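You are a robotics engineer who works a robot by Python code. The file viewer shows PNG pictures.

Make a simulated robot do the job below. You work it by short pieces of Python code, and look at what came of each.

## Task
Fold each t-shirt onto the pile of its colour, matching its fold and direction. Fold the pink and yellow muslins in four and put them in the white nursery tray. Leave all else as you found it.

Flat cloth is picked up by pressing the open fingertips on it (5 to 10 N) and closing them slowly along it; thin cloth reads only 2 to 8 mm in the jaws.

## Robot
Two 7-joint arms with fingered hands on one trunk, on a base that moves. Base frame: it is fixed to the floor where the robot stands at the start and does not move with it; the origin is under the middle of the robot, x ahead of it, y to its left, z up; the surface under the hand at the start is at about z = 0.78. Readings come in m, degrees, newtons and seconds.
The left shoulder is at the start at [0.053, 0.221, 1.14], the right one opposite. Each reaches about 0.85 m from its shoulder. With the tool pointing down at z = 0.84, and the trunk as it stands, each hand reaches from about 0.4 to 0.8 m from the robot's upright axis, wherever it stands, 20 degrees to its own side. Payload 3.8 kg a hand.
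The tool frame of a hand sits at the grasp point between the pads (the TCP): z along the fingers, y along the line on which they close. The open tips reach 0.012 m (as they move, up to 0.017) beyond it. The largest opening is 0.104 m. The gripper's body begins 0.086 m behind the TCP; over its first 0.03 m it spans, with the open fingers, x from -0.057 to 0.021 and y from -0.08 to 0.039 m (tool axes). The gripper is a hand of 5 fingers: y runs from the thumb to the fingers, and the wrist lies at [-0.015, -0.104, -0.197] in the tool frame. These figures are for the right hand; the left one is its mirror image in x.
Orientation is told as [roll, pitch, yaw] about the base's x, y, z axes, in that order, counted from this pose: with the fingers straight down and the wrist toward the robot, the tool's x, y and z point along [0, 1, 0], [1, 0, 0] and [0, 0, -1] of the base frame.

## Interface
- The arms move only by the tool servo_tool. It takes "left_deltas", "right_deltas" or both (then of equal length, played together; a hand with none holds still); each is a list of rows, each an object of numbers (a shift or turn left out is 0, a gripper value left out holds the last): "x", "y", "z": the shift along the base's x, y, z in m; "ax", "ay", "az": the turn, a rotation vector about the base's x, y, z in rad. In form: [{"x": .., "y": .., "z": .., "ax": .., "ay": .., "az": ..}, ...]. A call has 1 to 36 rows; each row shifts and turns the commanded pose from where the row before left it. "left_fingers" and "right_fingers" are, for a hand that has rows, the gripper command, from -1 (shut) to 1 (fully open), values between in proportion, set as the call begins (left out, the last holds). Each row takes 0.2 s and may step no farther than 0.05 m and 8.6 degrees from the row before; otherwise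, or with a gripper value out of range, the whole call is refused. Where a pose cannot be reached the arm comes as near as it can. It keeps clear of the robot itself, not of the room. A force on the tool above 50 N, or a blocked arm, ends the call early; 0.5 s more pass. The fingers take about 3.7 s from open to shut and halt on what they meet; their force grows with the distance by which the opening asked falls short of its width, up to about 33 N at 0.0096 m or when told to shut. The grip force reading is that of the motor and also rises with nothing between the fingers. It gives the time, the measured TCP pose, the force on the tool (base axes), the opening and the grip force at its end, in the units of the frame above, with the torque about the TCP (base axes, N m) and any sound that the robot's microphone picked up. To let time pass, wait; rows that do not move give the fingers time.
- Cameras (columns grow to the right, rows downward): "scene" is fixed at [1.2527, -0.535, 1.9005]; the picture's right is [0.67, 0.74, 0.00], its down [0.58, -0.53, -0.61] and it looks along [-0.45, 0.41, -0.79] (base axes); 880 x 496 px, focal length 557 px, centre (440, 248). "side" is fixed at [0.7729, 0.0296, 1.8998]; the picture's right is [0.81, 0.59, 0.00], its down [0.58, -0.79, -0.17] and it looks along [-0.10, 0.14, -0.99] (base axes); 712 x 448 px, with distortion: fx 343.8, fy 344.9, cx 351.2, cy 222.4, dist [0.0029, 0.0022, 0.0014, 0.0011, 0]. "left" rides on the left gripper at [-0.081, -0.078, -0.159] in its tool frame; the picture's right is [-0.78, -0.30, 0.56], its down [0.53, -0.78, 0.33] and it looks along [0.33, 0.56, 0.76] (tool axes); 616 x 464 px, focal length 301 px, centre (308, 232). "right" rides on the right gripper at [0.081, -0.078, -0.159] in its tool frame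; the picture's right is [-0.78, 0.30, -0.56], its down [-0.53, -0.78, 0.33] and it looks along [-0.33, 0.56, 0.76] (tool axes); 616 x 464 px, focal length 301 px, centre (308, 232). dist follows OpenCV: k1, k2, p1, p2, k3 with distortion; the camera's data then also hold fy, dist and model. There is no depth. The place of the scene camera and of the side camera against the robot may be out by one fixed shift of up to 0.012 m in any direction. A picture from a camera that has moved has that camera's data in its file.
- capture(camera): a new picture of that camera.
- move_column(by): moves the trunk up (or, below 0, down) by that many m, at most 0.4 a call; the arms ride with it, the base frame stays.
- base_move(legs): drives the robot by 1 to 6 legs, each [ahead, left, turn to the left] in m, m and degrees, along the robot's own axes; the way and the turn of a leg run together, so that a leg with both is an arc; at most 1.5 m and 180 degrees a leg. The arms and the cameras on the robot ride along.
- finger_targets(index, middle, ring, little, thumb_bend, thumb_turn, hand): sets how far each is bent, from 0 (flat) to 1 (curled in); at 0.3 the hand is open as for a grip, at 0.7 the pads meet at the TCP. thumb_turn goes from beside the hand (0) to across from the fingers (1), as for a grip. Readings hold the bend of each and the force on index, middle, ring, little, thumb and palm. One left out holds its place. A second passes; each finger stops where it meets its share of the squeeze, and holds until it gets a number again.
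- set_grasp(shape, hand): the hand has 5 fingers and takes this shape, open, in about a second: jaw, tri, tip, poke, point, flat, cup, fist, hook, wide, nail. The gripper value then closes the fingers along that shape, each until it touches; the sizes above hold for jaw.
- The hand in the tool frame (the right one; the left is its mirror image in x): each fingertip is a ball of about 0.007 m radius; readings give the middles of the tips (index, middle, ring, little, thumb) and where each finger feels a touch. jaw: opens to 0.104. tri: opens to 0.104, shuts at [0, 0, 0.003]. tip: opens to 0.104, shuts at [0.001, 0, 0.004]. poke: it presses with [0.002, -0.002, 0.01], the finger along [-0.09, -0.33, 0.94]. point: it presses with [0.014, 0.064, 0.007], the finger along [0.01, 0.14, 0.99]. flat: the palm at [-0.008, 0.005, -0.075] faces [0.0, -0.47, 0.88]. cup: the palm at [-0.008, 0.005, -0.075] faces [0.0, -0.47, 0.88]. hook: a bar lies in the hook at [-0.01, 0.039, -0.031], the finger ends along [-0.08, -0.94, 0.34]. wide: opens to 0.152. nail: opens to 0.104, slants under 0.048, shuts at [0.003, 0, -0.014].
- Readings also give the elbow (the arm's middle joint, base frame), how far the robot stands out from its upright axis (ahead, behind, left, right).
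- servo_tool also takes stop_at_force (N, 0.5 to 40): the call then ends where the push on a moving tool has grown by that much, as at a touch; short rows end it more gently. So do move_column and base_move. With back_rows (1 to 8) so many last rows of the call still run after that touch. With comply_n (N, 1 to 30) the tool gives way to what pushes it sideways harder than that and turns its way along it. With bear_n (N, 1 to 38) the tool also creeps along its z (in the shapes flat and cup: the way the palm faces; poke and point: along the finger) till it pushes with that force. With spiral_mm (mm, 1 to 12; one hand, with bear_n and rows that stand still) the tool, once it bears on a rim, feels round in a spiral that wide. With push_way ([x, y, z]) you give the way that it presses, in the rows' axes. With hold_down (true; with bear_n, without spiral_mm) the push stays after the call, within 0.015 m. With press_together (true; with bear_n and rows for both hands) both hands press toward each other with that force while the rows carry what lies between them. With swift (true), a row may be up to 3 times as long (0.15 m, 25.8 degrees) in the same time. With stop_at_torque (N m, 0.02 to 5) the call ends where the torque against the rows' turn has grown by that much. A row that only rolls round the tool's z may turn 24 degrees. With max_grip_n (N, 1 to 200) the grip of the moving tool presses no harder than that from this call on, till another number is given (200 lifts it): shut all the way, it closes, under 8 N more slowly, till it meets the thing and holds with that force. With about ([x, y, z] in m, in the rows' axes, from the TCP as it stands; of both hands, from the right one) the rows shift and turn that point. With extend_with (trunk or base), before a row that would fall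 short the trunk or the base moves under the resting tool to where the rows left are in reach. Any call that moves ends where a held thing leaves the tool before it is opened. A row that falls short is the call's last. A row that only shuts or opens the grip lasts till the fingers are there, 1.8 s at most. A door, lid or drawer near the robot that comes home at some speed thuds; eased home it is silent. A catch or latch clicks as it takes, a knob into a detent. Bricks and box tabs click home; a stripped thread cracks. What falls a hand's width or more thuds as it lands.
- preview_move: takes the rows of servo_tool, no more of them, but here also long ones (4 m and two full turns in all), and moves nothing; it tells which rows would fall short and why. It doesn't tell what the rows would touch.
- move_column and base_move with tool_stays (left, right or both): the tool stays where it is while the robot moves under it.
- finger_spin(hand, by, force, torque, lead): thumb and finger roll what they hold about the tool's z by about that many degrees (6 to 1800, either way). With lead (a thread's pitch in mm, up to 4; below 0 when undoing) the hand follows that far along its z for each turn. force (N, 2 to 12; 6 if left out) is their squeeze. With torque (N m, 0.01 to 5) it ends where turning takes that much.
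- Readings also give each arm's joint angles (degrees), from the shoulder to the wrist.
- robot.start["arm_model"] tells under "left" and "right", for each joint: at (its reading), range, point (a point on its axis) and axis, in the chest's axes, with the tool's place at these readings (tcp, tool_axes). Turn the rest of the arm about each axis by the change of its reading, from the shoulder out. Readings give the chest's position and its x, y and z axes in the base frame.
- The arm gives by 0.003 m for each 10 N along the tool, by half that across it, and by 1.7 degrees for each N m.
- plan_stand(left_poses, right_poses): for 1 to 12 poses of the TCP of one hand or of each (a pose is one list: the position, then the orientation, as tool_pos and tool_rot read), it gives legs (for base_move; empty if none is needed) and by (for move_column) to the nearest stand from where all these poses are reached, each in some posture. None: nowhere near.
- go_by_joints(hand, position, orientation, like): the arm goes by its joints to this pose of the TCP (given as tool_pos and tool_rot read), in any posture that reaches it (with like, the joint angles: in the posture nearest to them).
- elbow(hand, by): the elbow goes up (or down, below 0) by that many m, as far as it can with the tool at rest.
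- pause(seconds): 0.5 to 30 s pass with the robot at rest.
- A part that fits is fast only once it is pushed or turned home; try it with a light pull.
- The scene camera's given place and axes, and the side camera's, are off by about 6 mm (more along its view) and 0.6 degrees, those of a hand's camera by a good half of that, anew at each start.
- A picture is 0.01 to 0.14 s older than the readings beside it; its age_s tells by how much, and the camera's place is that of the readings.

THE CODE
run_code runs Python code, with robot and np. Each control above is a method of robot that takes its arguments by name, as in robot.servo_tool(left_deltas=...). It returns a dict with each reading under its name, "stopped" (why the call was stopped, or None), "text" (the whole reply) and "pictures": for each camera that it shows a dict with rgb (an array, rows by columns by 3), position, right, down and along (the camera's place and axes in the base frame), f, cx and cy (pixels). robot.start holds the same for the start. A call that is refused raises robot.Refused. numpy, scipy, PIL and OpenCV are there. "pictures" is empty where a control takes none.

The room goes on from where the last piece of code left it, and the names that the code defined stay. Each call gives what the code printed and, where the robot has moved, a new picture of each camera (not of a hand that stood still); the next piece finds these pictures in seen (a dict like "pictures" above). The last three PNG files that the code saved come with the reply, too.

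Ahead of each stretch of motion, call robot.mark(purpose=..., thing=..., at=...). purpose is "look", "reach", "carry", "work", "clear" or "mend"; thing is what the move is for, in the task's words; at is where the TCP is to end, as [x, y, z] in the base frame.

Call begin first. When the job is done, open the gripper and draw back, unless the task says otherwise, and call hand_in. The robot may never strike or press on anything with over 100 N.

Request:
begin()

```text
The code runs in /workdir/runs/start0.
time_s: 0.0
left_tool_pos: [0.3922, 0.4455, 1.0]
left_tool_rot: [-0.1, 0.1, -0.6]
left_wrist_force: [0.0, 0.0, 0.0]
left_torque: [0.0, 0.0, 0.0]
left_grip_width: 0.1036
left_gripper_force: 0.0
left_shape: jaw
left_bend: [0.3, 0.3, 0.3, 0.3, 0.3, 0.97]
left_finger forces: [0.0, 0.0, 0.0, 0.0, 0.1, 0.0]
left_fingertips: [[-0.0058, 0.0581, 0.003], [0.0115, 0.0596, 0.0042], [0.0279, 0.06, -0.0002], [0.0428, 0.057, -0.0189], [0.0008, -0.0587, 0.0025]]
left_joint angles: [-16.7, 59.4, 53.4, 124.7, 72.3, -88.1, 8.5]
left_elbow: [0.0141, 0.485, 1.017]
right_tool_pos: [0.4912, 0.0826, 0.9589]
right_tool_rot: [-0.1, -0.2, -0.3]
right_wrist_force: [0.0, 0.0, 0.0]
right_torque: [0.0, 0.0, 0.0]
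right_grip_width: 0.1036
right_gripper_force: 0.0
right_shape: jaw
right_bend: [0.3, 0.3, 0.3, 0.3, 0.3, 0.97]
right_finger forces: [0.0, 0.0, 0.1, 0.0, 0.1, 0.0]
right_fingertips: [[0.0063, 0.0585, 0.003], [-0.0108, 0.0577, 0.0036], [-0.0285, 0.059, -0.0005], [-0.0438, 0.0567, -0.0194], [0.0, -0.0598, 0.002]]
right_joint angles: [82.6, 10.2, -72.6, 100.8, -141.3, 101.3, -103.0]
right_elbow: [0.336, -0.2453, 1.068]
trunk travel left (down, up): [-0.219, 0.238]
robot x, y, heading: [0.0006, 0.0034, 0.1]
stands out: [0.57, 0.32, 0.55, 0.3]
chest position: [0.0132, 0.0004, 1.1457]
chest axes: [[0.9889, 0.0, -0.1487], [0.0, 1.0, -0.0001], [0.1487, 0.0001, 0.9889]]
at 0 s; pictures: scene, right, left, side
```

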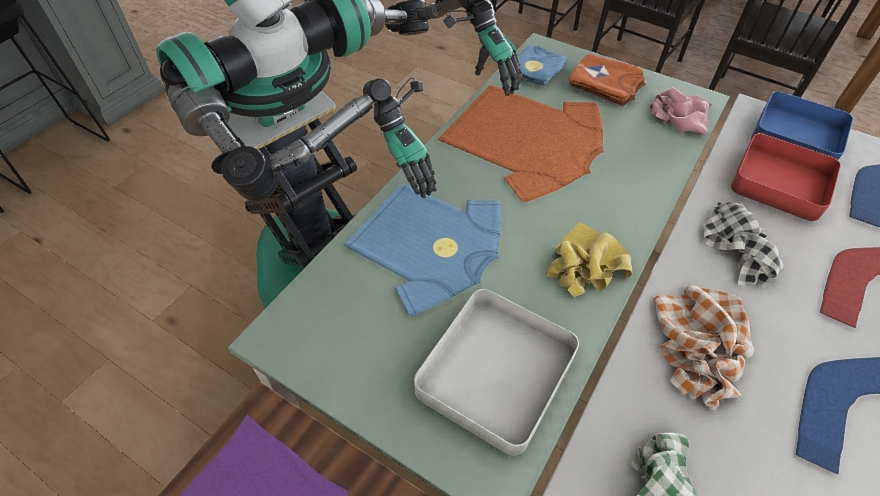

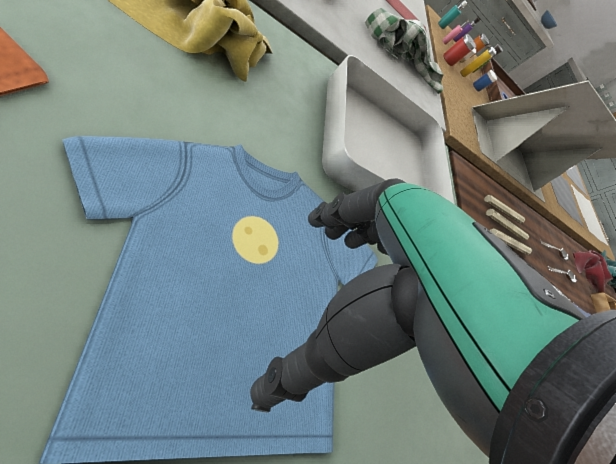

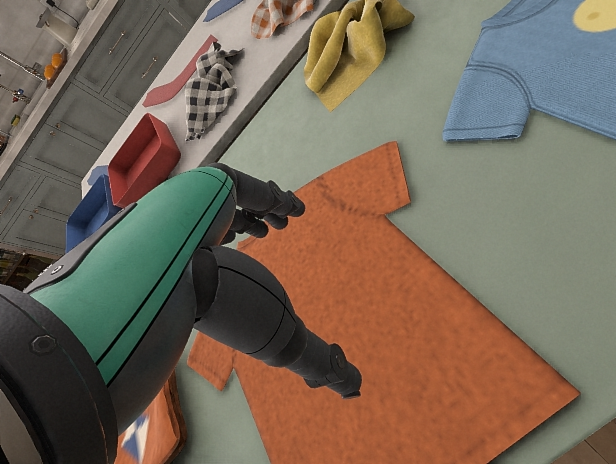

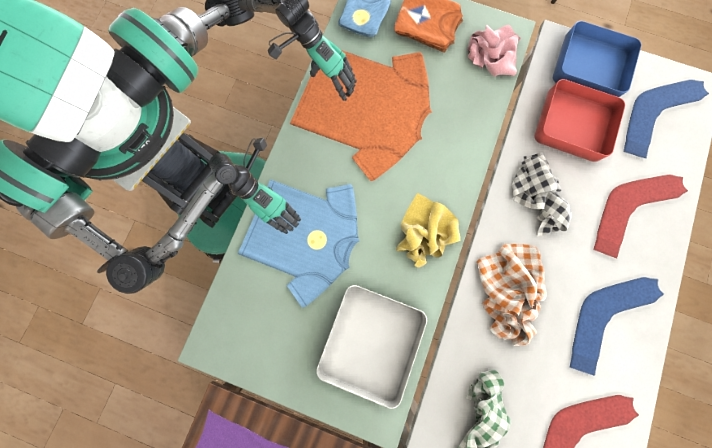

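```python
import numpy as np, cv2, os, json
from PIL import Image, ImageDraw
print(robot.start.keys())
P=robot.start['pictures']
for k,v in P.items():
    print(k,{kk:(vv if kk!='rgb' else vv.shape) for kk,vv in v.items()})
print(robot.start['arm_model'])
def proj(c,X):
    X=np.asarray(X,float); d=X-np.array(c['position'])
    x=d@np.array(c['right']);y=d@np.array(c['down']);z=d@np.array(c['along'])
    z=np.where(z<1e-3,1e-3,z)
    x=x/z;y=y/z
    if c.get('dist') is not None:
        k1,k2,p1,p2,k3=c['dist']; r2=x*x+y*y
        ra=1+k1*r2+k2*r2**2+k3*r2**3
        x,y=x*ra+2*p1*x*y+p2*(r2+2*x*x), y*ra+p1*(r2+2*y*y)+2*p2*x*y
    return np.stack([c['f']*x+c['cx'],c.get('fy',c['f'])*y+c['cy']],-1)
def ray(c,u,v):
    x=(u-c['cx'])/c['f'];y=(v-c['cy'])/c.get('fy',c['f'])
    if c.get('dist') is not None:
        K=np.array([[c['f'],0,c['cx']],[0,c.get('fy',c['f']),c['cy']],[0,0,1]])
        x,y=cv2.undistortPoints(np.array([[[u,v]]],float),K,np.array(c['dist'],float))[0,0]
    d=x*np.array(c['right'])+y*np.array(c['down'])+np.array(c['along'])
    return np.array(c['position']),d/np.linalg.norm(d)
def onz(c,u,v,z=0.78):
    p,d=ray(c,u,v);return p+d*(z-p[2])/d[2]
def tri(obs):
    A=np.zeros((3,3));b=np.zeros(3)
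    for c,u,v in obs:
        p,d=ray(c,u,v);M=np.eye(3)-np.outer(d,d);A+=M;b+=M@p
    X=np.linalg.solve(A,b)
    return X,[np.round(proj(c,X)-[u,v],1) for c,u,v in obs]
def ortho(c,x0,x1,y0,y1,z=0.78,res=0.001,grid=0.05):
    # up = +x, left = +y
    xs=np.arange(x1,x0,-res);ys=np.arange(y1,y0,-res)
    X,Y=np.meshgrid(xs,ys,indexing='ij')
    uv=proj(c,np.stack([X,Y,np.full_like(X,z)],-1)).astype(np.float32)
    im=cv2.remap(np.ascontiguousarray(c['rgb']),uv[...,0],uv[...,1],cv2.INTER_CUBIC)
    if grid:
        ov=im.copy()
        for gx in np.arange(np.ceil(x0/grid)*grid,x1,grid):
            r=int(round((x1-gx)/res));cv2.line(ov,(0,r),(im.shape[1],r),(255,255,255),1)
        for gy in np.arange(np.ceil(y0/grid)*grid,y1,grid):
            r=int(round((y1-gy)/res));cv2.line(ov,(r,0),(r,im.shape[0]),(255,255,255),1)
        im=cv2.addWeighted(ov,0.3,im,0.7,0)
        for gx in np.arange(np.ceil(x0/grid)*grid,x1,grid):
            r=int(round((x1-gx)/res));cv2.putText(im,'%.2f'%gx,(2,r-2),0,0.4,(255,0,0),1)
        for gy in np.arange(np.ceil(y0/grid)*grid,y1,grid):
            r=int(round((y1-gy)/res));cv2.putText(im,'%.2f'%gy,(r-14,12),0,0.4,(255,0,0),1)
    return im
def save(im,n): Image.fromarray(im).save(n)
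save(ortho(P['side'],0.25,1.05,-0.6,1.0,res=0.001),'a.png')
save(ortho(P['scene'],0.25,1.05,-0.6,1.0,res=0.001),'b.png')
```

```text
dict_keys(['stopped', 'text', 'time_s', 'left_tool_pos', 'left_tool_rot', 'left_wrist_force', 'left_torque', 'left_grip_width', 'left_gripper_force', 'left_shape', 'left_bend', 'left_finger forces', 'left_fingertips', 'left_joint angles', 'left_elbow', 'right_tool_pos', 'right_tool_rot', 'right_wrist_force', 'right_torque', 'right_grip_width', 'right_gripper_force', 'right_shape', 'right_bend', 'right_finger forces', 'right_fingertips', 'right_joint angles', 'right_elbow', 'trunk travel left (down, up)', 'robot x, y, heading', 'stands out', 'chest position', 'chest axes', 'pictures', 'arm_model'])
scene {'position': array([ 1.2527, -0.535 ,  1.9005]), 'right': array([0.6714, 0.7411, 0.    ]), 'down': array([ 0.585 , -0.5301, -0.6138]), 'along': array([-0.4549,  0.4121, -0.7895]), 'f': 557.2, 'cx': 440.0, 'cy': 248.0, 'age_s': 0.072, 'rgb': (496, 880, 3)}
right {'position': array([0.4134, 0.1642, 1.1168]), 'right': array([ 0.2894, -0.777 ,  0.5589]), 'down': array([-0.7791, -0.5306, -0.334 ]), 'along': array([ 0.5561, -0.3388, -0.7589]), 'f': 301.4, 'cx': 308.0, 'cy': 232.0, 'age_s': 0.034, 'rgb': (464, 616, 3)}
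left {'position': array([0.3125, 0.3663, 1.1592]), 'right': array([-0.3053, -0.7743, -0.5545]), 'down': array([-0.7715,  0.5424, -0.3326]), 'along': array([ 0.5581,  0.3263, -0.7629]), 'f': 301.4, 'cx': 308.0, 'cy': 232.0, 'age_s': 0.053, 'rgb': (464, 616, 3)}
side {'position': array([0.7729, 0.0296, 1.8998]), 'right': array([0.8057, 0.5923, 0.    ]), 'down': array([ 0.5837, -0.794 , -0.1698]), 'along': array([-0.1005,  0.1368, -0.9855]), 'f': 343.8, 'cx': 351.2, 'cy': 222.4, 'fy': 344.9, 'dist': array([0.0029, 0.0022, 0.0014, 0.0011, 0.    ]), 'model': 'radial', 'age_s': 0.089, 'rgb': (448, 712, 3)}
{'left': {'at': [-16.72, 59.41, 53.44, 124.7, 72.27, -88.06, 8.46], 'range': [[-66.0, 170.0], [-23.0, 147.0], [-147.0, 147.0], [2.0, 144.0], [-164.0, 164.0], [-115.0, 115.0], [-172.0, 172.0]], 'point': [[0.0397, 0.1519, 0.0002], [0.0397, 0.2209, 0.0003], [0.0269, 0.2964, -0.0424], [0.0197, 0.4844, -0.1275], [0.1043, 0.4961, -0.0596], [0.2639, 0.4617, 0.0923], [0.3031, 0.4613, 0.0537]], 'axis': [[0.0, -1.0, -0.0001], [0.9578, 0.0001, -0.2875], [0.1463, -0.8609, 0.4873], [0.6219, -0.303, -0.7221], [-0.7157, 0.1541, -0.6811], [-0.1132, -0.9881, -0.1046], [-0.7129, 0.0075, 0.7012]], 'slides': [False, False, False, False, False, False, False], 'tcp': [0.3961, 0.4453, -0.0874], 'tool_axes': [[0.0102, 0.9999, -0.0003], [0.989, -0.01, 0.1474], [0.1473, -0.0018, -0.9891]]}, 'right': {'at': [82.6, 10.2, -72.57, 100.77, -141.27, 101.26, -103.04], 'range': [[-66.0, 170.0], [-23.0, 147.0], [-147.0, 147.0], [2.0, 144.0], [-164.0, 164.0], [-115.0, 115.0], [-172.0, 172.0]], 'point': [[0.0397, -0.1522, 0.0002], [0.0397, -0.2213, 0.0002], [0.1252, -0.2368, -0.0109], [0.3308, -0.2452, -0.0286], [0.3624, -0.1448, 0.0001], [0.3669, 0.0683, 0.0657], [0.4063, 0.068, 0.0274]], 'axis': [[0.0, -1.0,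 -0.0001], [-0.1286, 0.0001, -0.9917], [0.976, -0.177, -0.1265], [0.0701, -0.2949, 0.9529], [0.02, 0.9555, 0.2942], [-0.6786, 0.2291, -0.6978], [0.7162, -0.0044, -0.6979]], 'slides': [False, False, False, False, False, False, False], 'tcp': [0.5002, 0.0824, -0.1133], 'tool_axes': [[0.0056, 1.0, -0.0005], [0.9884, -0.0055, 0.152], [0.152, -0.0013, -0.9884]]}}
at 0 s; pictures: a.png, b.png
```

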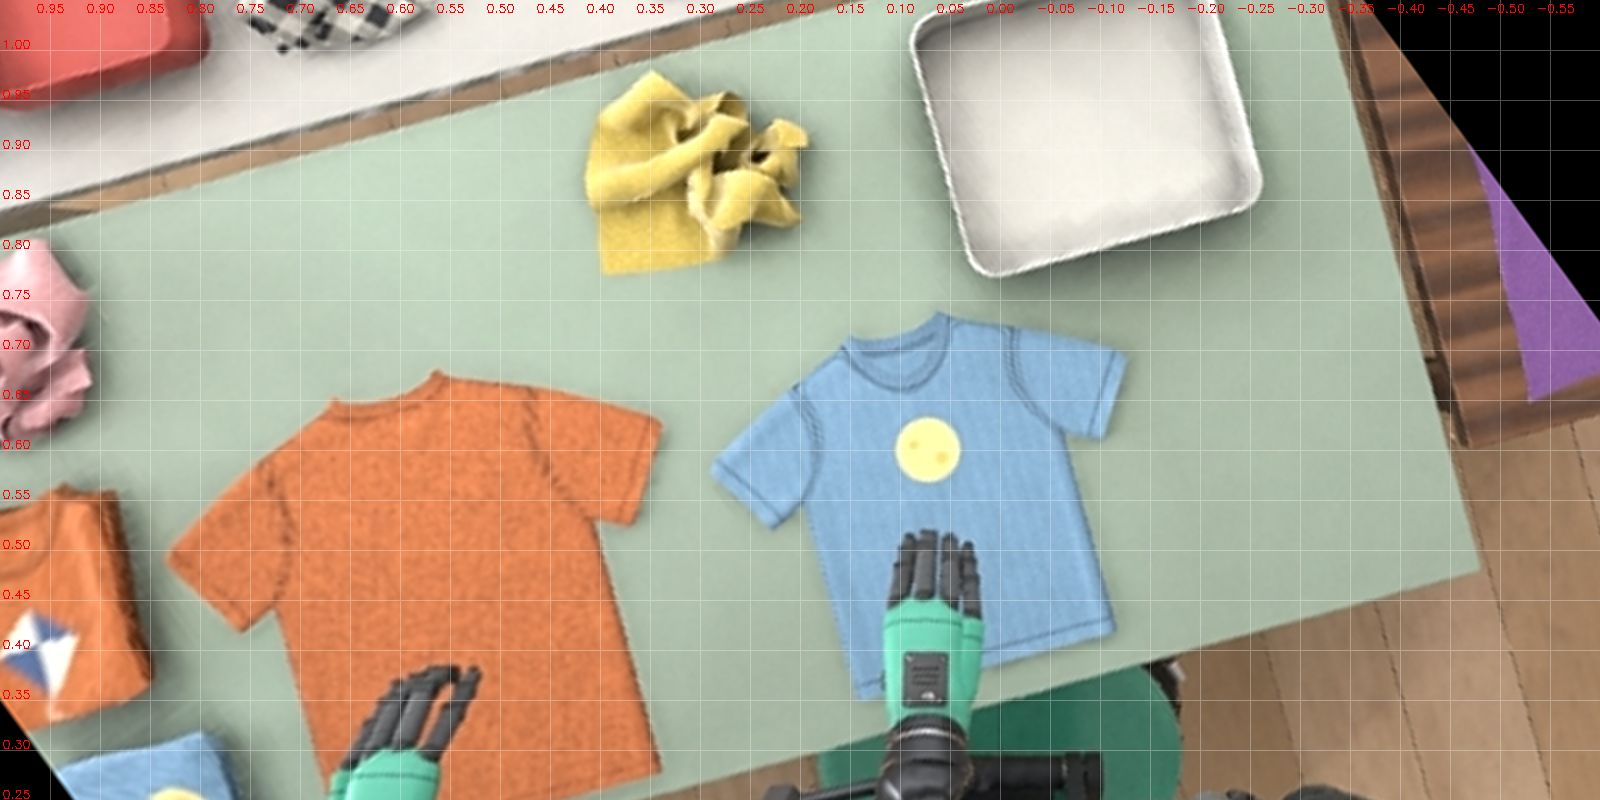

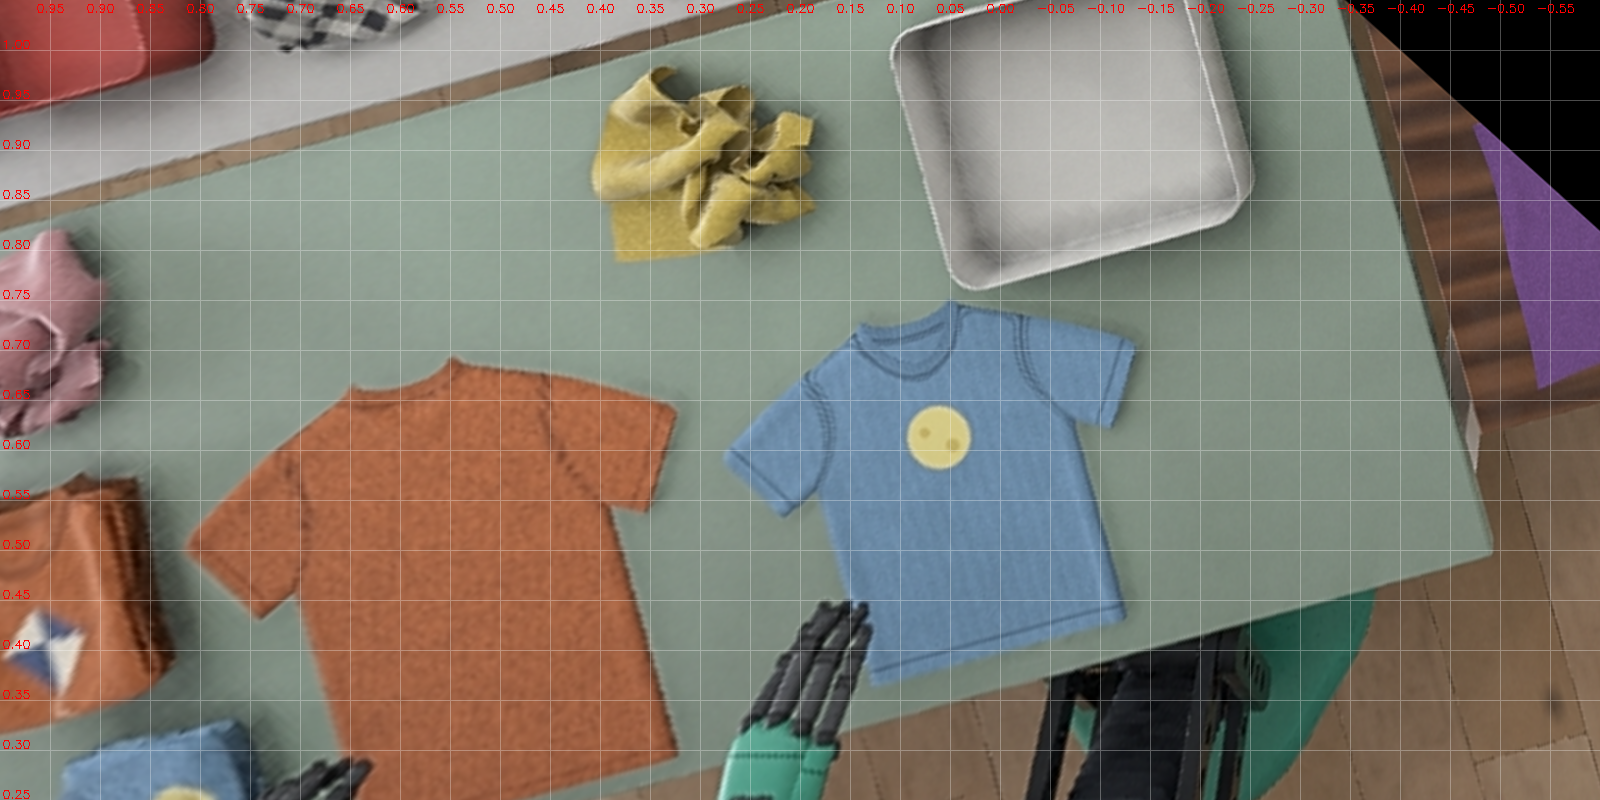

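```python
def cap(name,n=1):
    ims=[]
    for i in range(n):
        r=robot.capture(camera=name); c=r['pictures'][name]; ims.append(c['rgb'].astype(np.float32))
    c=dict(c); c['rgb']=np.clip(np.mean(ims,0)+0.5,0,255).astype(np.uint8); return c
S0={k:cap(k,6) for k in ['scene','side','left','right']}
def crop(c,u0,v0,u1,v1,s=6):
    return cv2.resize(c['rgb'][v0:v1,u0:u1],None,fx=s,fy=s,interpolation=cv2.INTER_CUBIC)
save(crop(S0['scene'],490,20,730,150,6),'a.png')
save(crop(S0['side'],325,0,535,100,7),'b.png')
save(crop(S0['left'],60,320,280,464,5),'c.png')
```

```text
at 0 s; pictures: a.png, b.png, c.png
```

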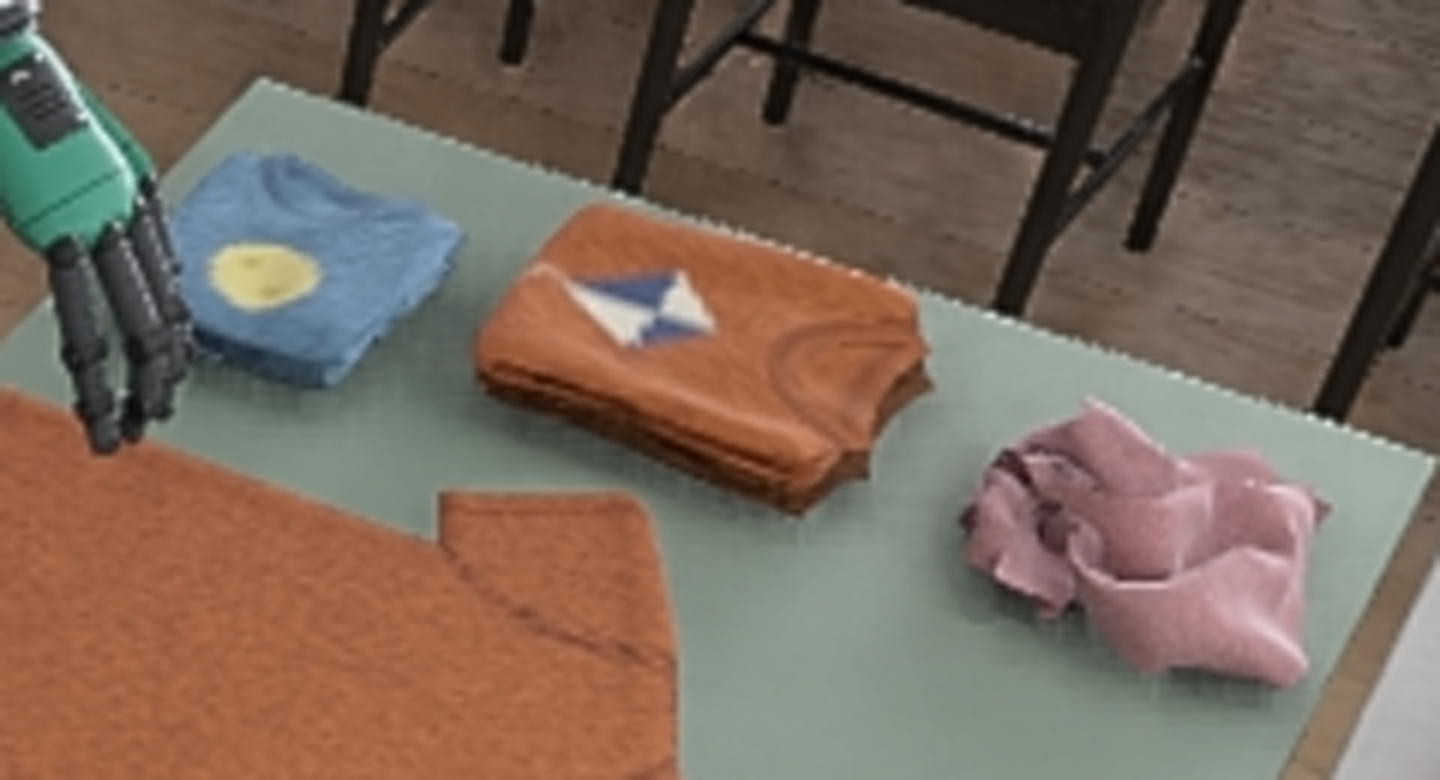

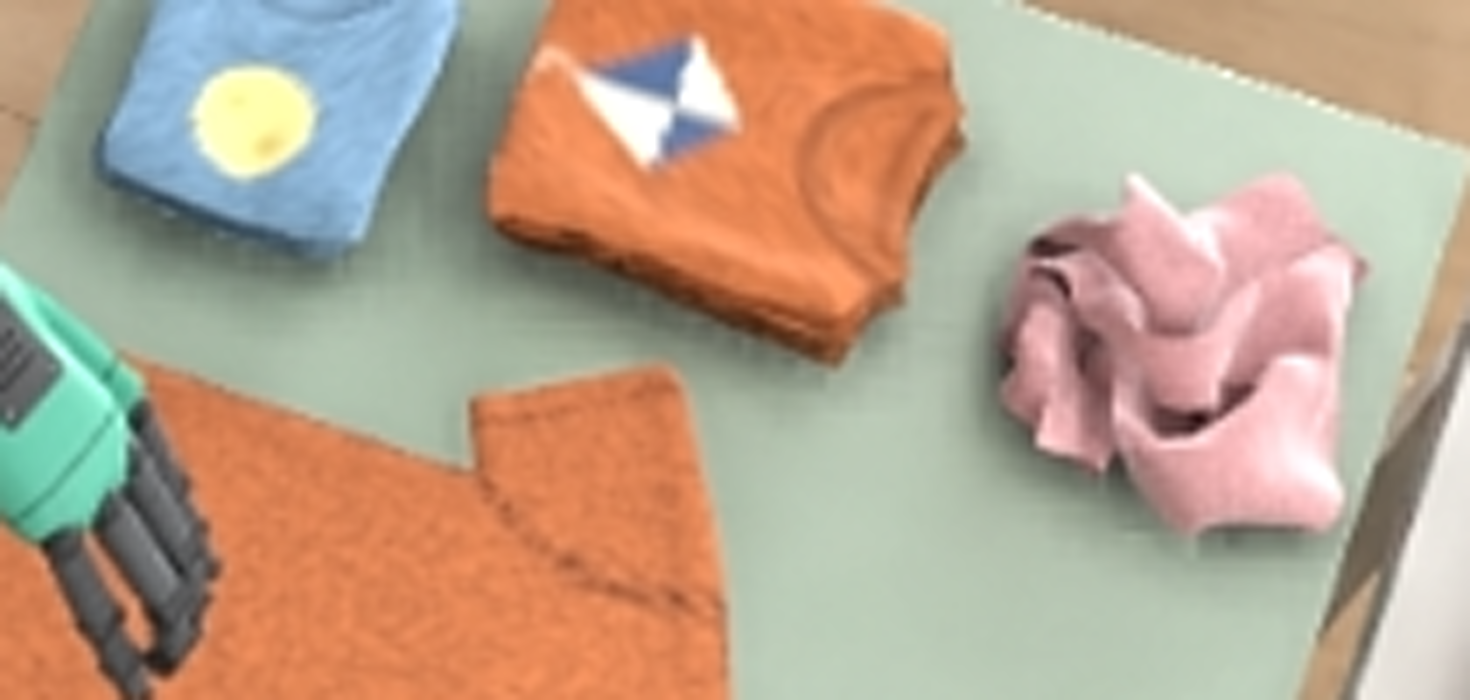

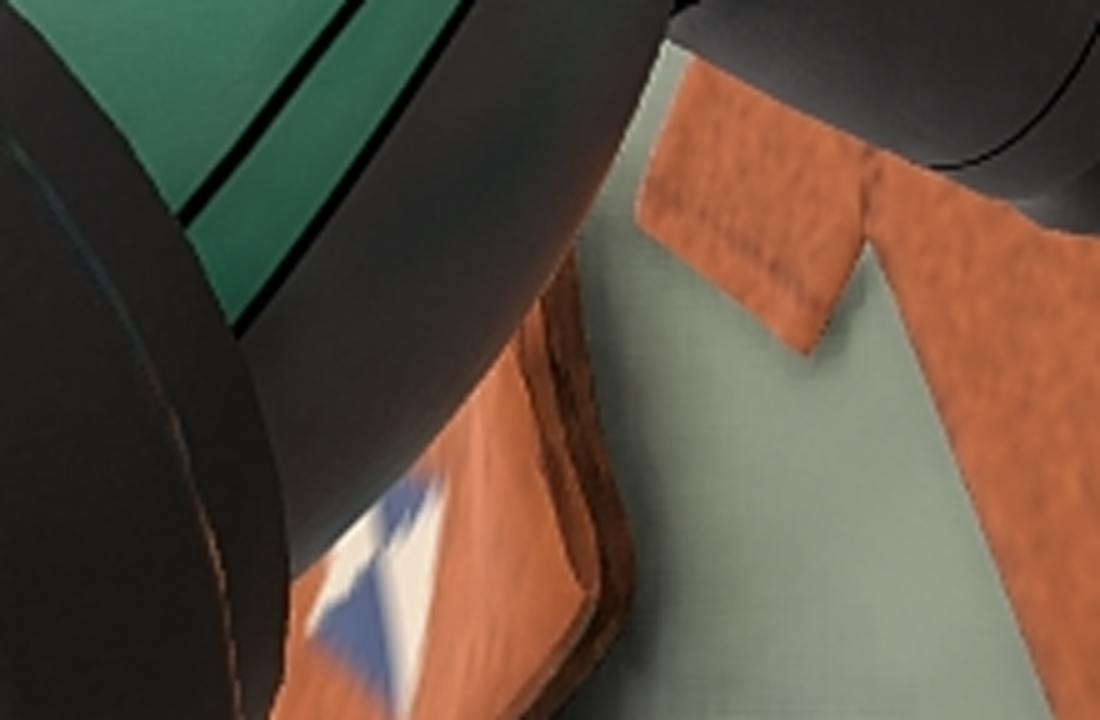

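```python
for n,(c,pts) in {'scene':(S0['scene'],[(229,349),(533,33),(729,96)]),'side':(S0['side'],[(179,361),(535,21)])}.items():
    print(n,[onz(c,*p).round(3) for p in pts])
TH=np.radians(14.3)
def Rz(a): return np.array([[np.cos(a),-np.sin(a),0],[np.sin(a),np.cos(a),0],[0,0,1]])
def T2B(p): return np.asarray(p,float)@Rz(TH).T
def B2T(p): return np.asarray(p,float)@Rz(TH)
def orthoT(c,x0,x1,y0,y1,z=0.78,res=0.001,grid=0.05,marks=None):
    xs=np.arange(x1,x0,-res);ys=np.arange(y1,y0,-res)
    X,Y=np.meshgrid(xs,ys,indexing='ij')
    uv=proj(c,T2B(np.stack([X,Y,np.full_like(X,z)],-1))).astype(np.float32)
    im=cv2.remap(np.ascontiguousarray(c['rgb']),uv[...,0],uv[...,1],cv2.INTER_CUBIC)
    if grid:
        ov=im.copy()
        gxs=np.arange(np.ceil(x0/grid-1e-6)*grid,x1,grid);gys=np.arange(np.ceil(y0/grid-1e-6)*grid,y1,grid)
        for gx in gxs:
            r=int(round((x1-gx)/res));cv2.line(ov,(0,r),(im.shape[1],r),(255,255,255),1)
        for gy in gys:
            r=int(round((y1-gy)/res));cv2.line(ov,(r,0),(r,im.shape[0]),(255,255,255),1)
        im=cv2.addWeighted(ov,0.3,im,0.7,0)
        for gx in gxs:
            r=int(round((x1-gx)/res));cv2.putText(im,'%.2f'%gx,(2,r-2),0,0.4,(255,0,0),1)
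        for gy in gys:
            r=int(round((y1-gy)/res));cv2.putText(im,'%.2f'%gy,(r-14,12),0,0.4,(255,0,0),1)
    if marks is not None:
        for m in marks:
            cv2.circle(im,(int(round((y1-m[1])/res)),int(round((x1-m[0])/res))),3,(255,0,255),-1)
    return im
save(orthoT(S0['side'],0.25,1.15,-0.65,1.05),'a.png')
save(orthoT(S0['scene'],0.25,1.15,-0.65,1.05),'b.png')
save(np.hstack([orthoT(S0['left'],0.25,1.15,-0.1,0.8),orthoT(S0['right'],0.25,1.15,-0.5,0.3)]),'c.png')
```

```text
scene [array([ 0.502, -0.491,  0.78 ]), array([0.1  , 0.966, 0.78 ]), array([0.773, 1.16 , 0.78 ])]
side [array([ 0.486, -0.478,  0.78 ]), array([0.758, 1.186, 0.78 ])]
at 0 s; pictures: a.png, b.png, c.png
```

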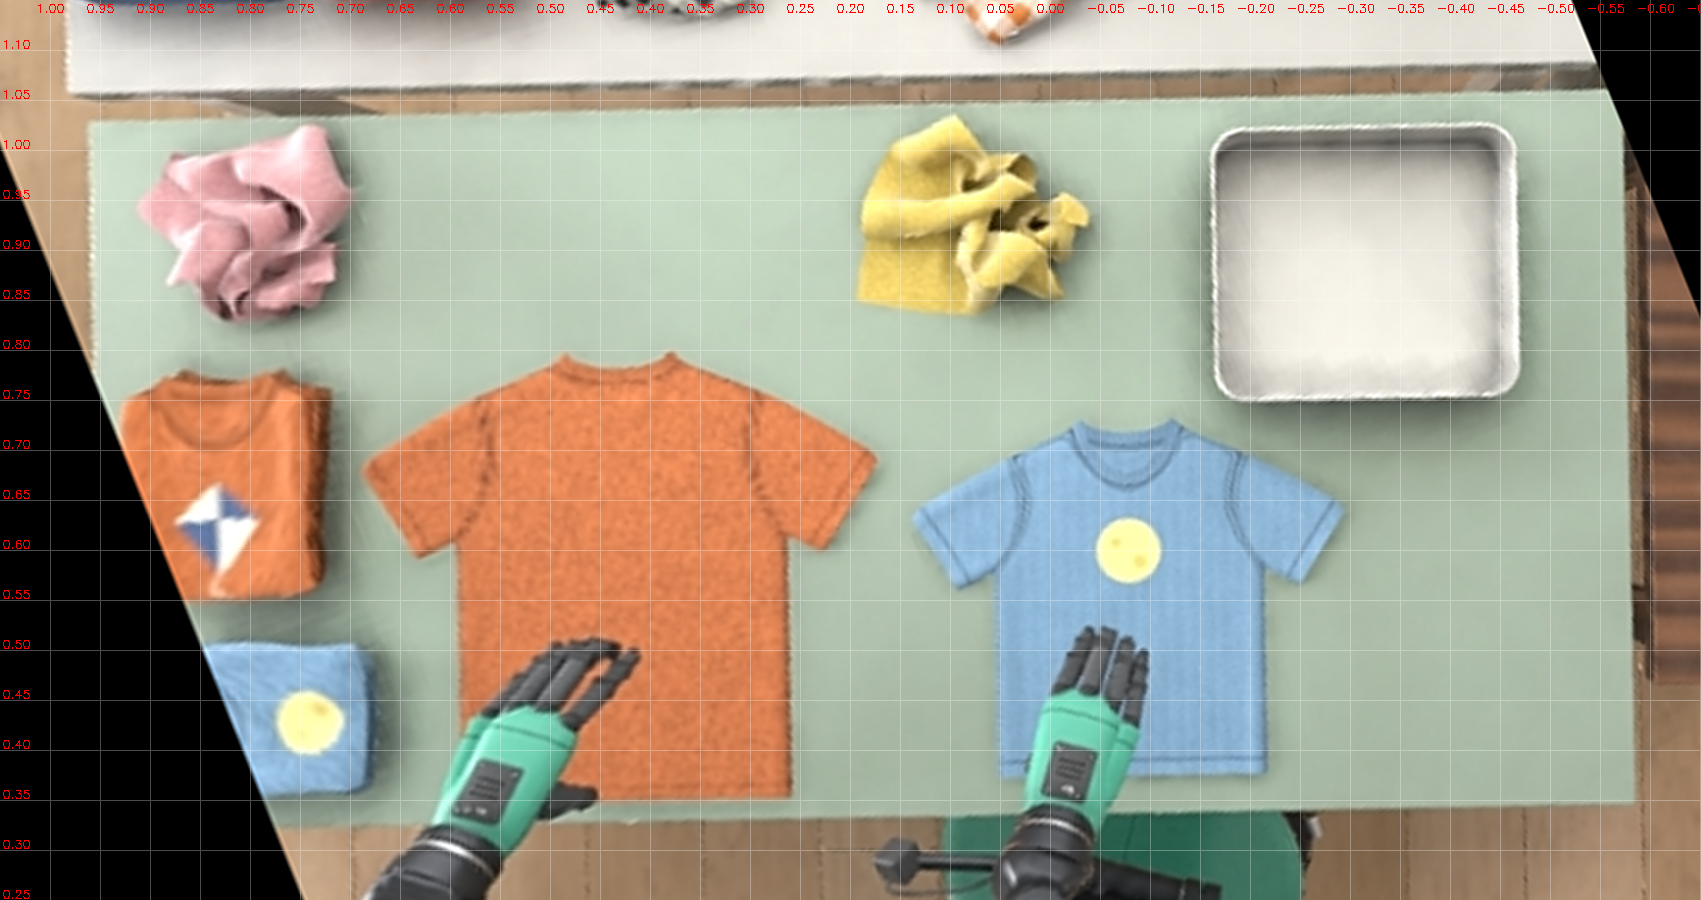

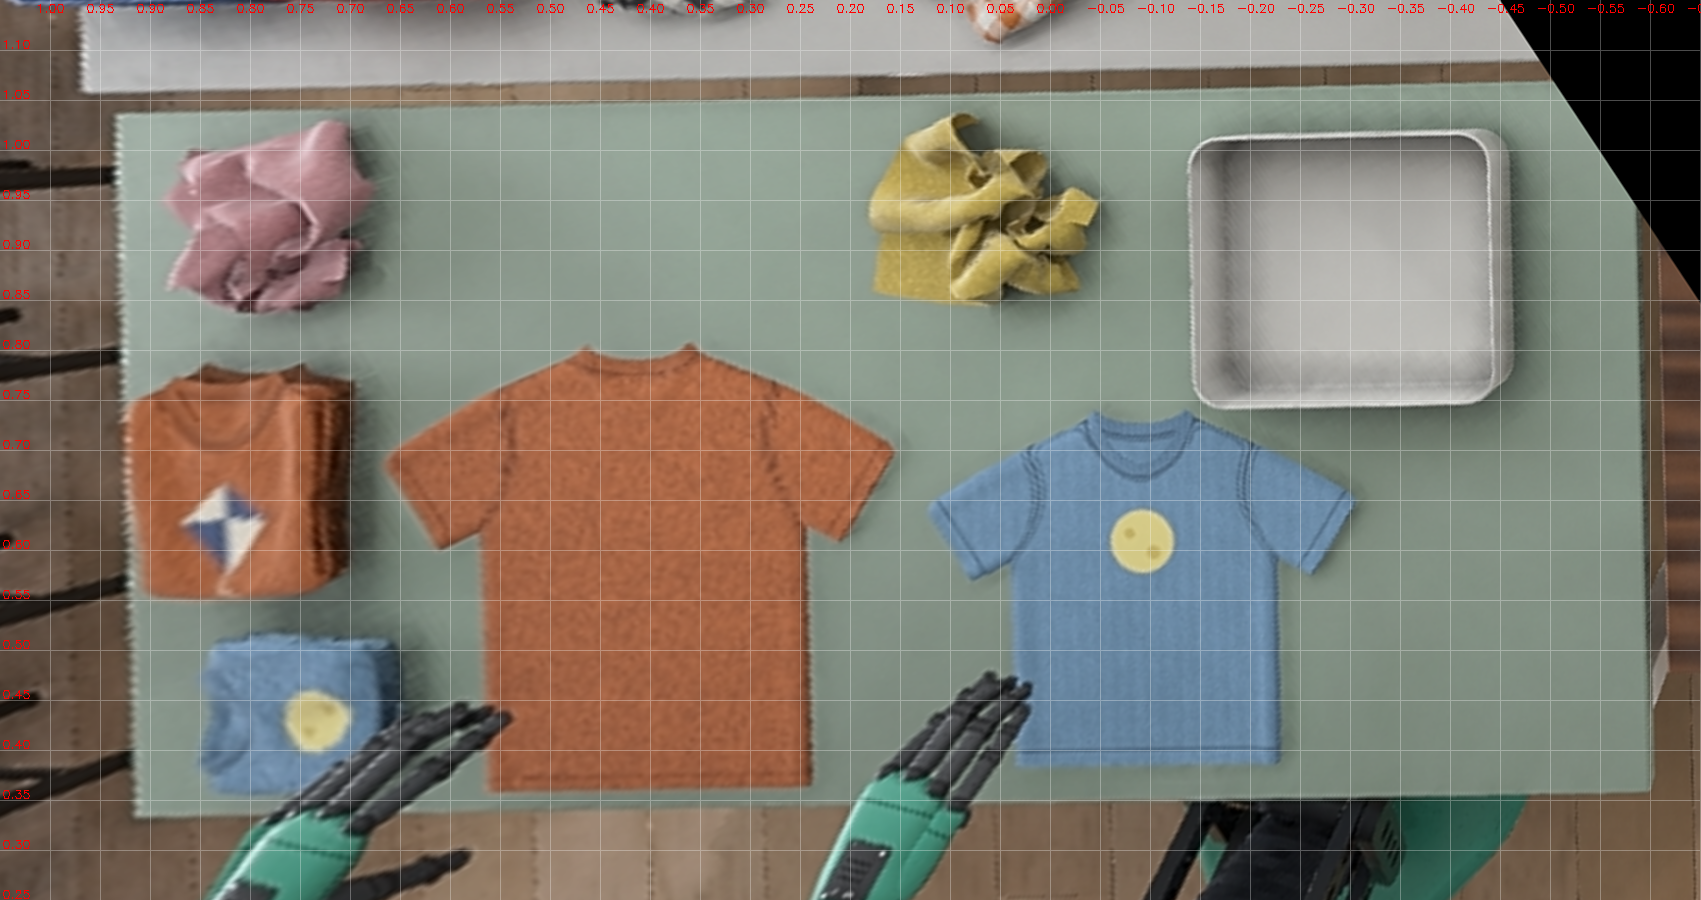

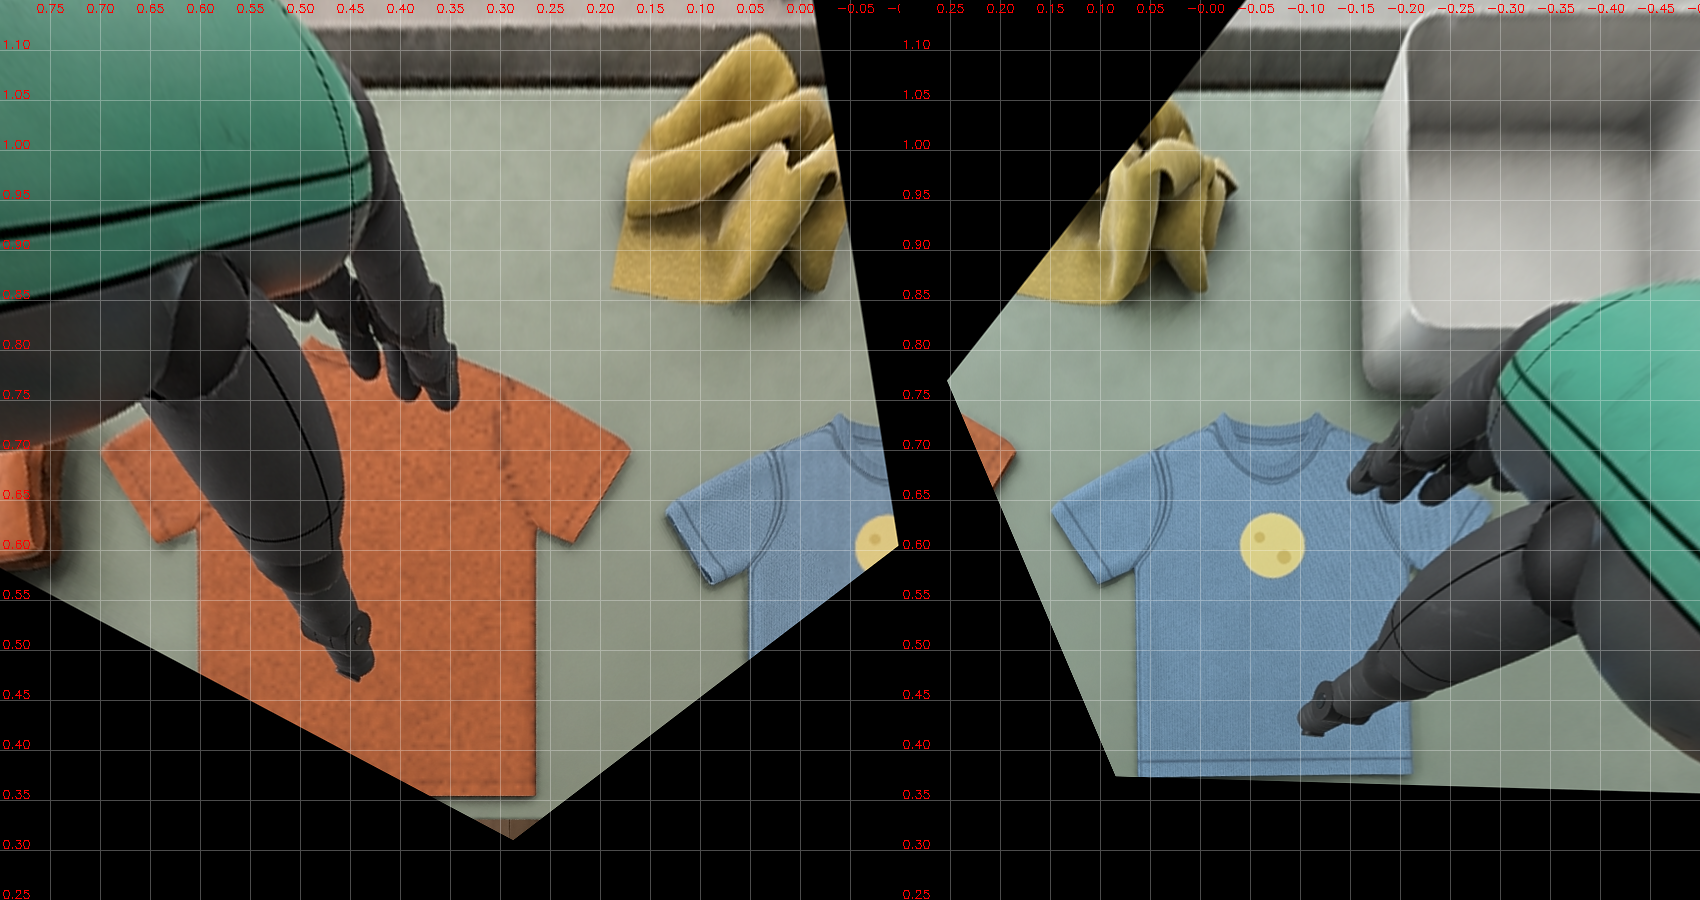

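```python
import time
from scipy.optimize import least_squares
from scipy.spatial.transform import Rotation as Rot
def patch(c,u,v,h,z=0.784,res=0.001):
    im=orthoT(c,u-h,u+h,v-h,v+h,z=z,res=res,grid=0)
    return im
def feat(im):
    lab=cv2.cvtColor(im,cv2.COLOR_RGB2LAB).astype(np.float32)
    lab[...,0]*=0.3
    return cv2.GaussianBlur(lab,(0,0),1.5)
# features in the side map (u,v) and the cameras that see them
F=[((0.600,-0.078),['scene','right']),((0.378,-0.215),['scene','right']),((0.632,0.136),['scene','right','left']),((0.565,0.085),['scene','right','left']),
((0.727,-0.03),['scene','right','left']),((0.727,-0.125),['scene','right']),((0.64,-0.292),['scene']),((0.57,-0.245),['scene']),((0.69,0.174),['scene','right','left']),((0.603,0.228),['scene','left']),
((0.353,0.258),['scene','left']),((0.68,0.686),['scene','left']),((0.595,0.63),['scene','left']),((0.795,0.38),['scene']),((0.793,0.485),['scene']),((0.852,0.19),['scene','left']),((0.348,-0.585),['scene']),((1.026,0.96),['scene'])]
obs=[]
for i,((u,v),cs) in enumerate(F):
    h=0.022 if i else 0.042
    t=feat(patch(S0['side'],u,v,h))
    obs.append((i,'side',proj(S0['side'],T2B([u,v,0.784]))))
    for k in cs:
        H=h+0.04
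        im=feat(patch(S0[k],u,v,H))
        m=cv2.matchTemplate(im,t,cv2.TM_CCOEFF_NORMED)
        _,mx,_,loc=cv2.minMaxLoc(m)
        du=0.04-loc[1]*0.001;dv=0.04-loc[0]*0.001
        print(i,k,round(mx,2),round(du,3),round(dv,3))
        if mx>0.8: obs.append((i,k,proj(S0[k],T2B([u+du,v+dv,0.784]))))
```

```text
0 scene 0.99 0.01 -0.016
0 right 0.99 0.003 0.008
1 scene 0.99 0.011 -0.015
1 right 0.67 0.012 0.007
2 scene 0.99 0.009 -0.017
2 right 0.96 0.005 0.01
2 left 0.9 0.004 -0.001
3 scene 0.99 0.011 -0.016
3 right 0.94 0.002 0.009
3 left 0.89 0.001 -0.002
4 scene 0.99 0.01 -0.017
4 right 0.99 0.003 0.008
4 left 0.98 0.003 -0.006
5 scene 0.96 0.01 -0.015
5 right 0.99 0.002 0.008
6 scene 0.99 0.011 -0.014
7 scene 0.98 0.011 -0.014
8 scene 1.0 0.01 -0.019
8 right 0.96 0.006 0.011
8 left 0.99 0.006 -0.001
9 scene 1.0 0.011 -0.02
9 left 0.97 0.004 0.002
10 scene 0.99 0.013 -0.022
10 left 0.87 0.002 0.009
11 scene 0.99 0.009 -0.025
11 left 0.98 0.014 0.009
12 scene 1.0 0.01 -0.024
12 left 0.97 0.011 0.009
13 scene 1.0 0.009 -0.021
14 scene 1.0 0.009 -0.023
15 scene 1.0 0.01 -0.019
15 left 0.99 0.008 -0.003
16 scene 0.96 0.014 -0.019
17 scene 0.76 0.008 -0.03
at 0 s; pictures: none, as the robot has not moved
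```

```python
def corr(c,p):
    c=dict(c);M=np.stack([c['right'],c['down'],c['along']],1)
    c['position']=np.array(c['position'])+M@p[:3]
    M2=M@Rot.from_rotvec(p[3:6]).as_matrix()
    c['right'],c['down'],c['along']=M2.T
    return c
names=['scene','side','left','right']
def res(x):
    cp={k:x[6*i:6*i+6] for i,k in enumerate(names)};sh=x[24:27];z=x[27];pts=x[28:].reshape(-1,2)
    cs={k:corr(S0[k],cp[k]) for k in names}
    for k in ['scene','side']: cs[k]['position']=cs[k]['position']+sh
    r=[]
    for i,k,uv in obs:
        zz=z if i<15 else z-0.003
        r+=list((proj(cs[k],T2B([*pts[i],zz]))-uv)/(0.4 if k in('scene','side') else 0.8))
    for k in names:
        s=1 if k in('scene','side') else 0.7
        r+=list(cp[k][:3]/(np.array([.004,.004,.007])*s))+list(cp[k][3:]/(np.radians(0.4)*s))
    r+=list(sh/0.005)+[(z-0.784)/0.004]
    return np.array(r)
x0=np.r_[np.zeros(27),0.784,np.array([f[0] for f in F]).ravel()]
so=least_squares(res,x0,loss='soft_l1');x=so.x
print(so.cost,x[:24].reshape(4,6).round(4),x[24:28].round(4))
CP={k:x[6*i:6*i+6].copy() for i,k in enumerate(names)};SH=x[24:27].copy()
def fix(c,k):
    c=corr(c,CP[k])
    if k in('scene','side'): c['position']=c['position']+SH
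    return c
C0={k:fix(S0[k],k) for k in names}
for n,(c,pts) in {'scene':(C0['scene'],[(229,349),(533.5,33),(729,96)]),'side':(C0['side'],[(179,361),(535,21)])}.items():
    print(n,[onz(c,*p).round(3) for p in pts])
print(np.round(x[28:].reshape(-1,2),3))
save(crop(S0['scene'],150,0,460,330,4),'a.png')
save(crop(S0['side'],0,0,330,320,4),'b.png')
```

```text
16.510183825721093 [[-0.0024 -0.0015  0.0017  0.0095  0.0046  0.0058]
 [ 0.0032 -0.0003 -0.004   0.0012  0.0012  0.0036]
 [-0.0002  0.0001  0.0037 -0.0126 -0.0025 -0.0085]
 [ 0.0006  0.0009  0.0017 -0.      0.0047 -0.0026]] [-0.0009  0.0017  0.0029  0.7845]
scene [array([ 0.485, -0.476,  0.78 ]), array([0.079, 1.012, 0.78 ]), array([0.767, 1.198, 0.78 ])]
side [array([ 0.484, -0.475,  0.78 ]), array([0.764, 1.2  , 0.78 ])]
[[ 0.602 -0.073]
 [ 0.378 -0.209]
 [ 0.635  0.142]
 [ 0.567  0.091]
 [ 0.73  -0.025]
 [ 0.73  -0.12 ]
 [ 0.642 -0.288]
 [ 0.572 -0.24 ]
 [ 0.694  0.181]
 [ 0.606  0.235]
 [ 0.356  0.268]
 [ 0.685  0.696]
 [ 0.6    0.641]
 [ 0.8    0.387]
 [ 0.799  0.493]
 [ 0.857  0.197]
 [ 0.347 -0.584]
 [ 1.036  0.974]]
at 0 s; pictures: a.png, b.png
```

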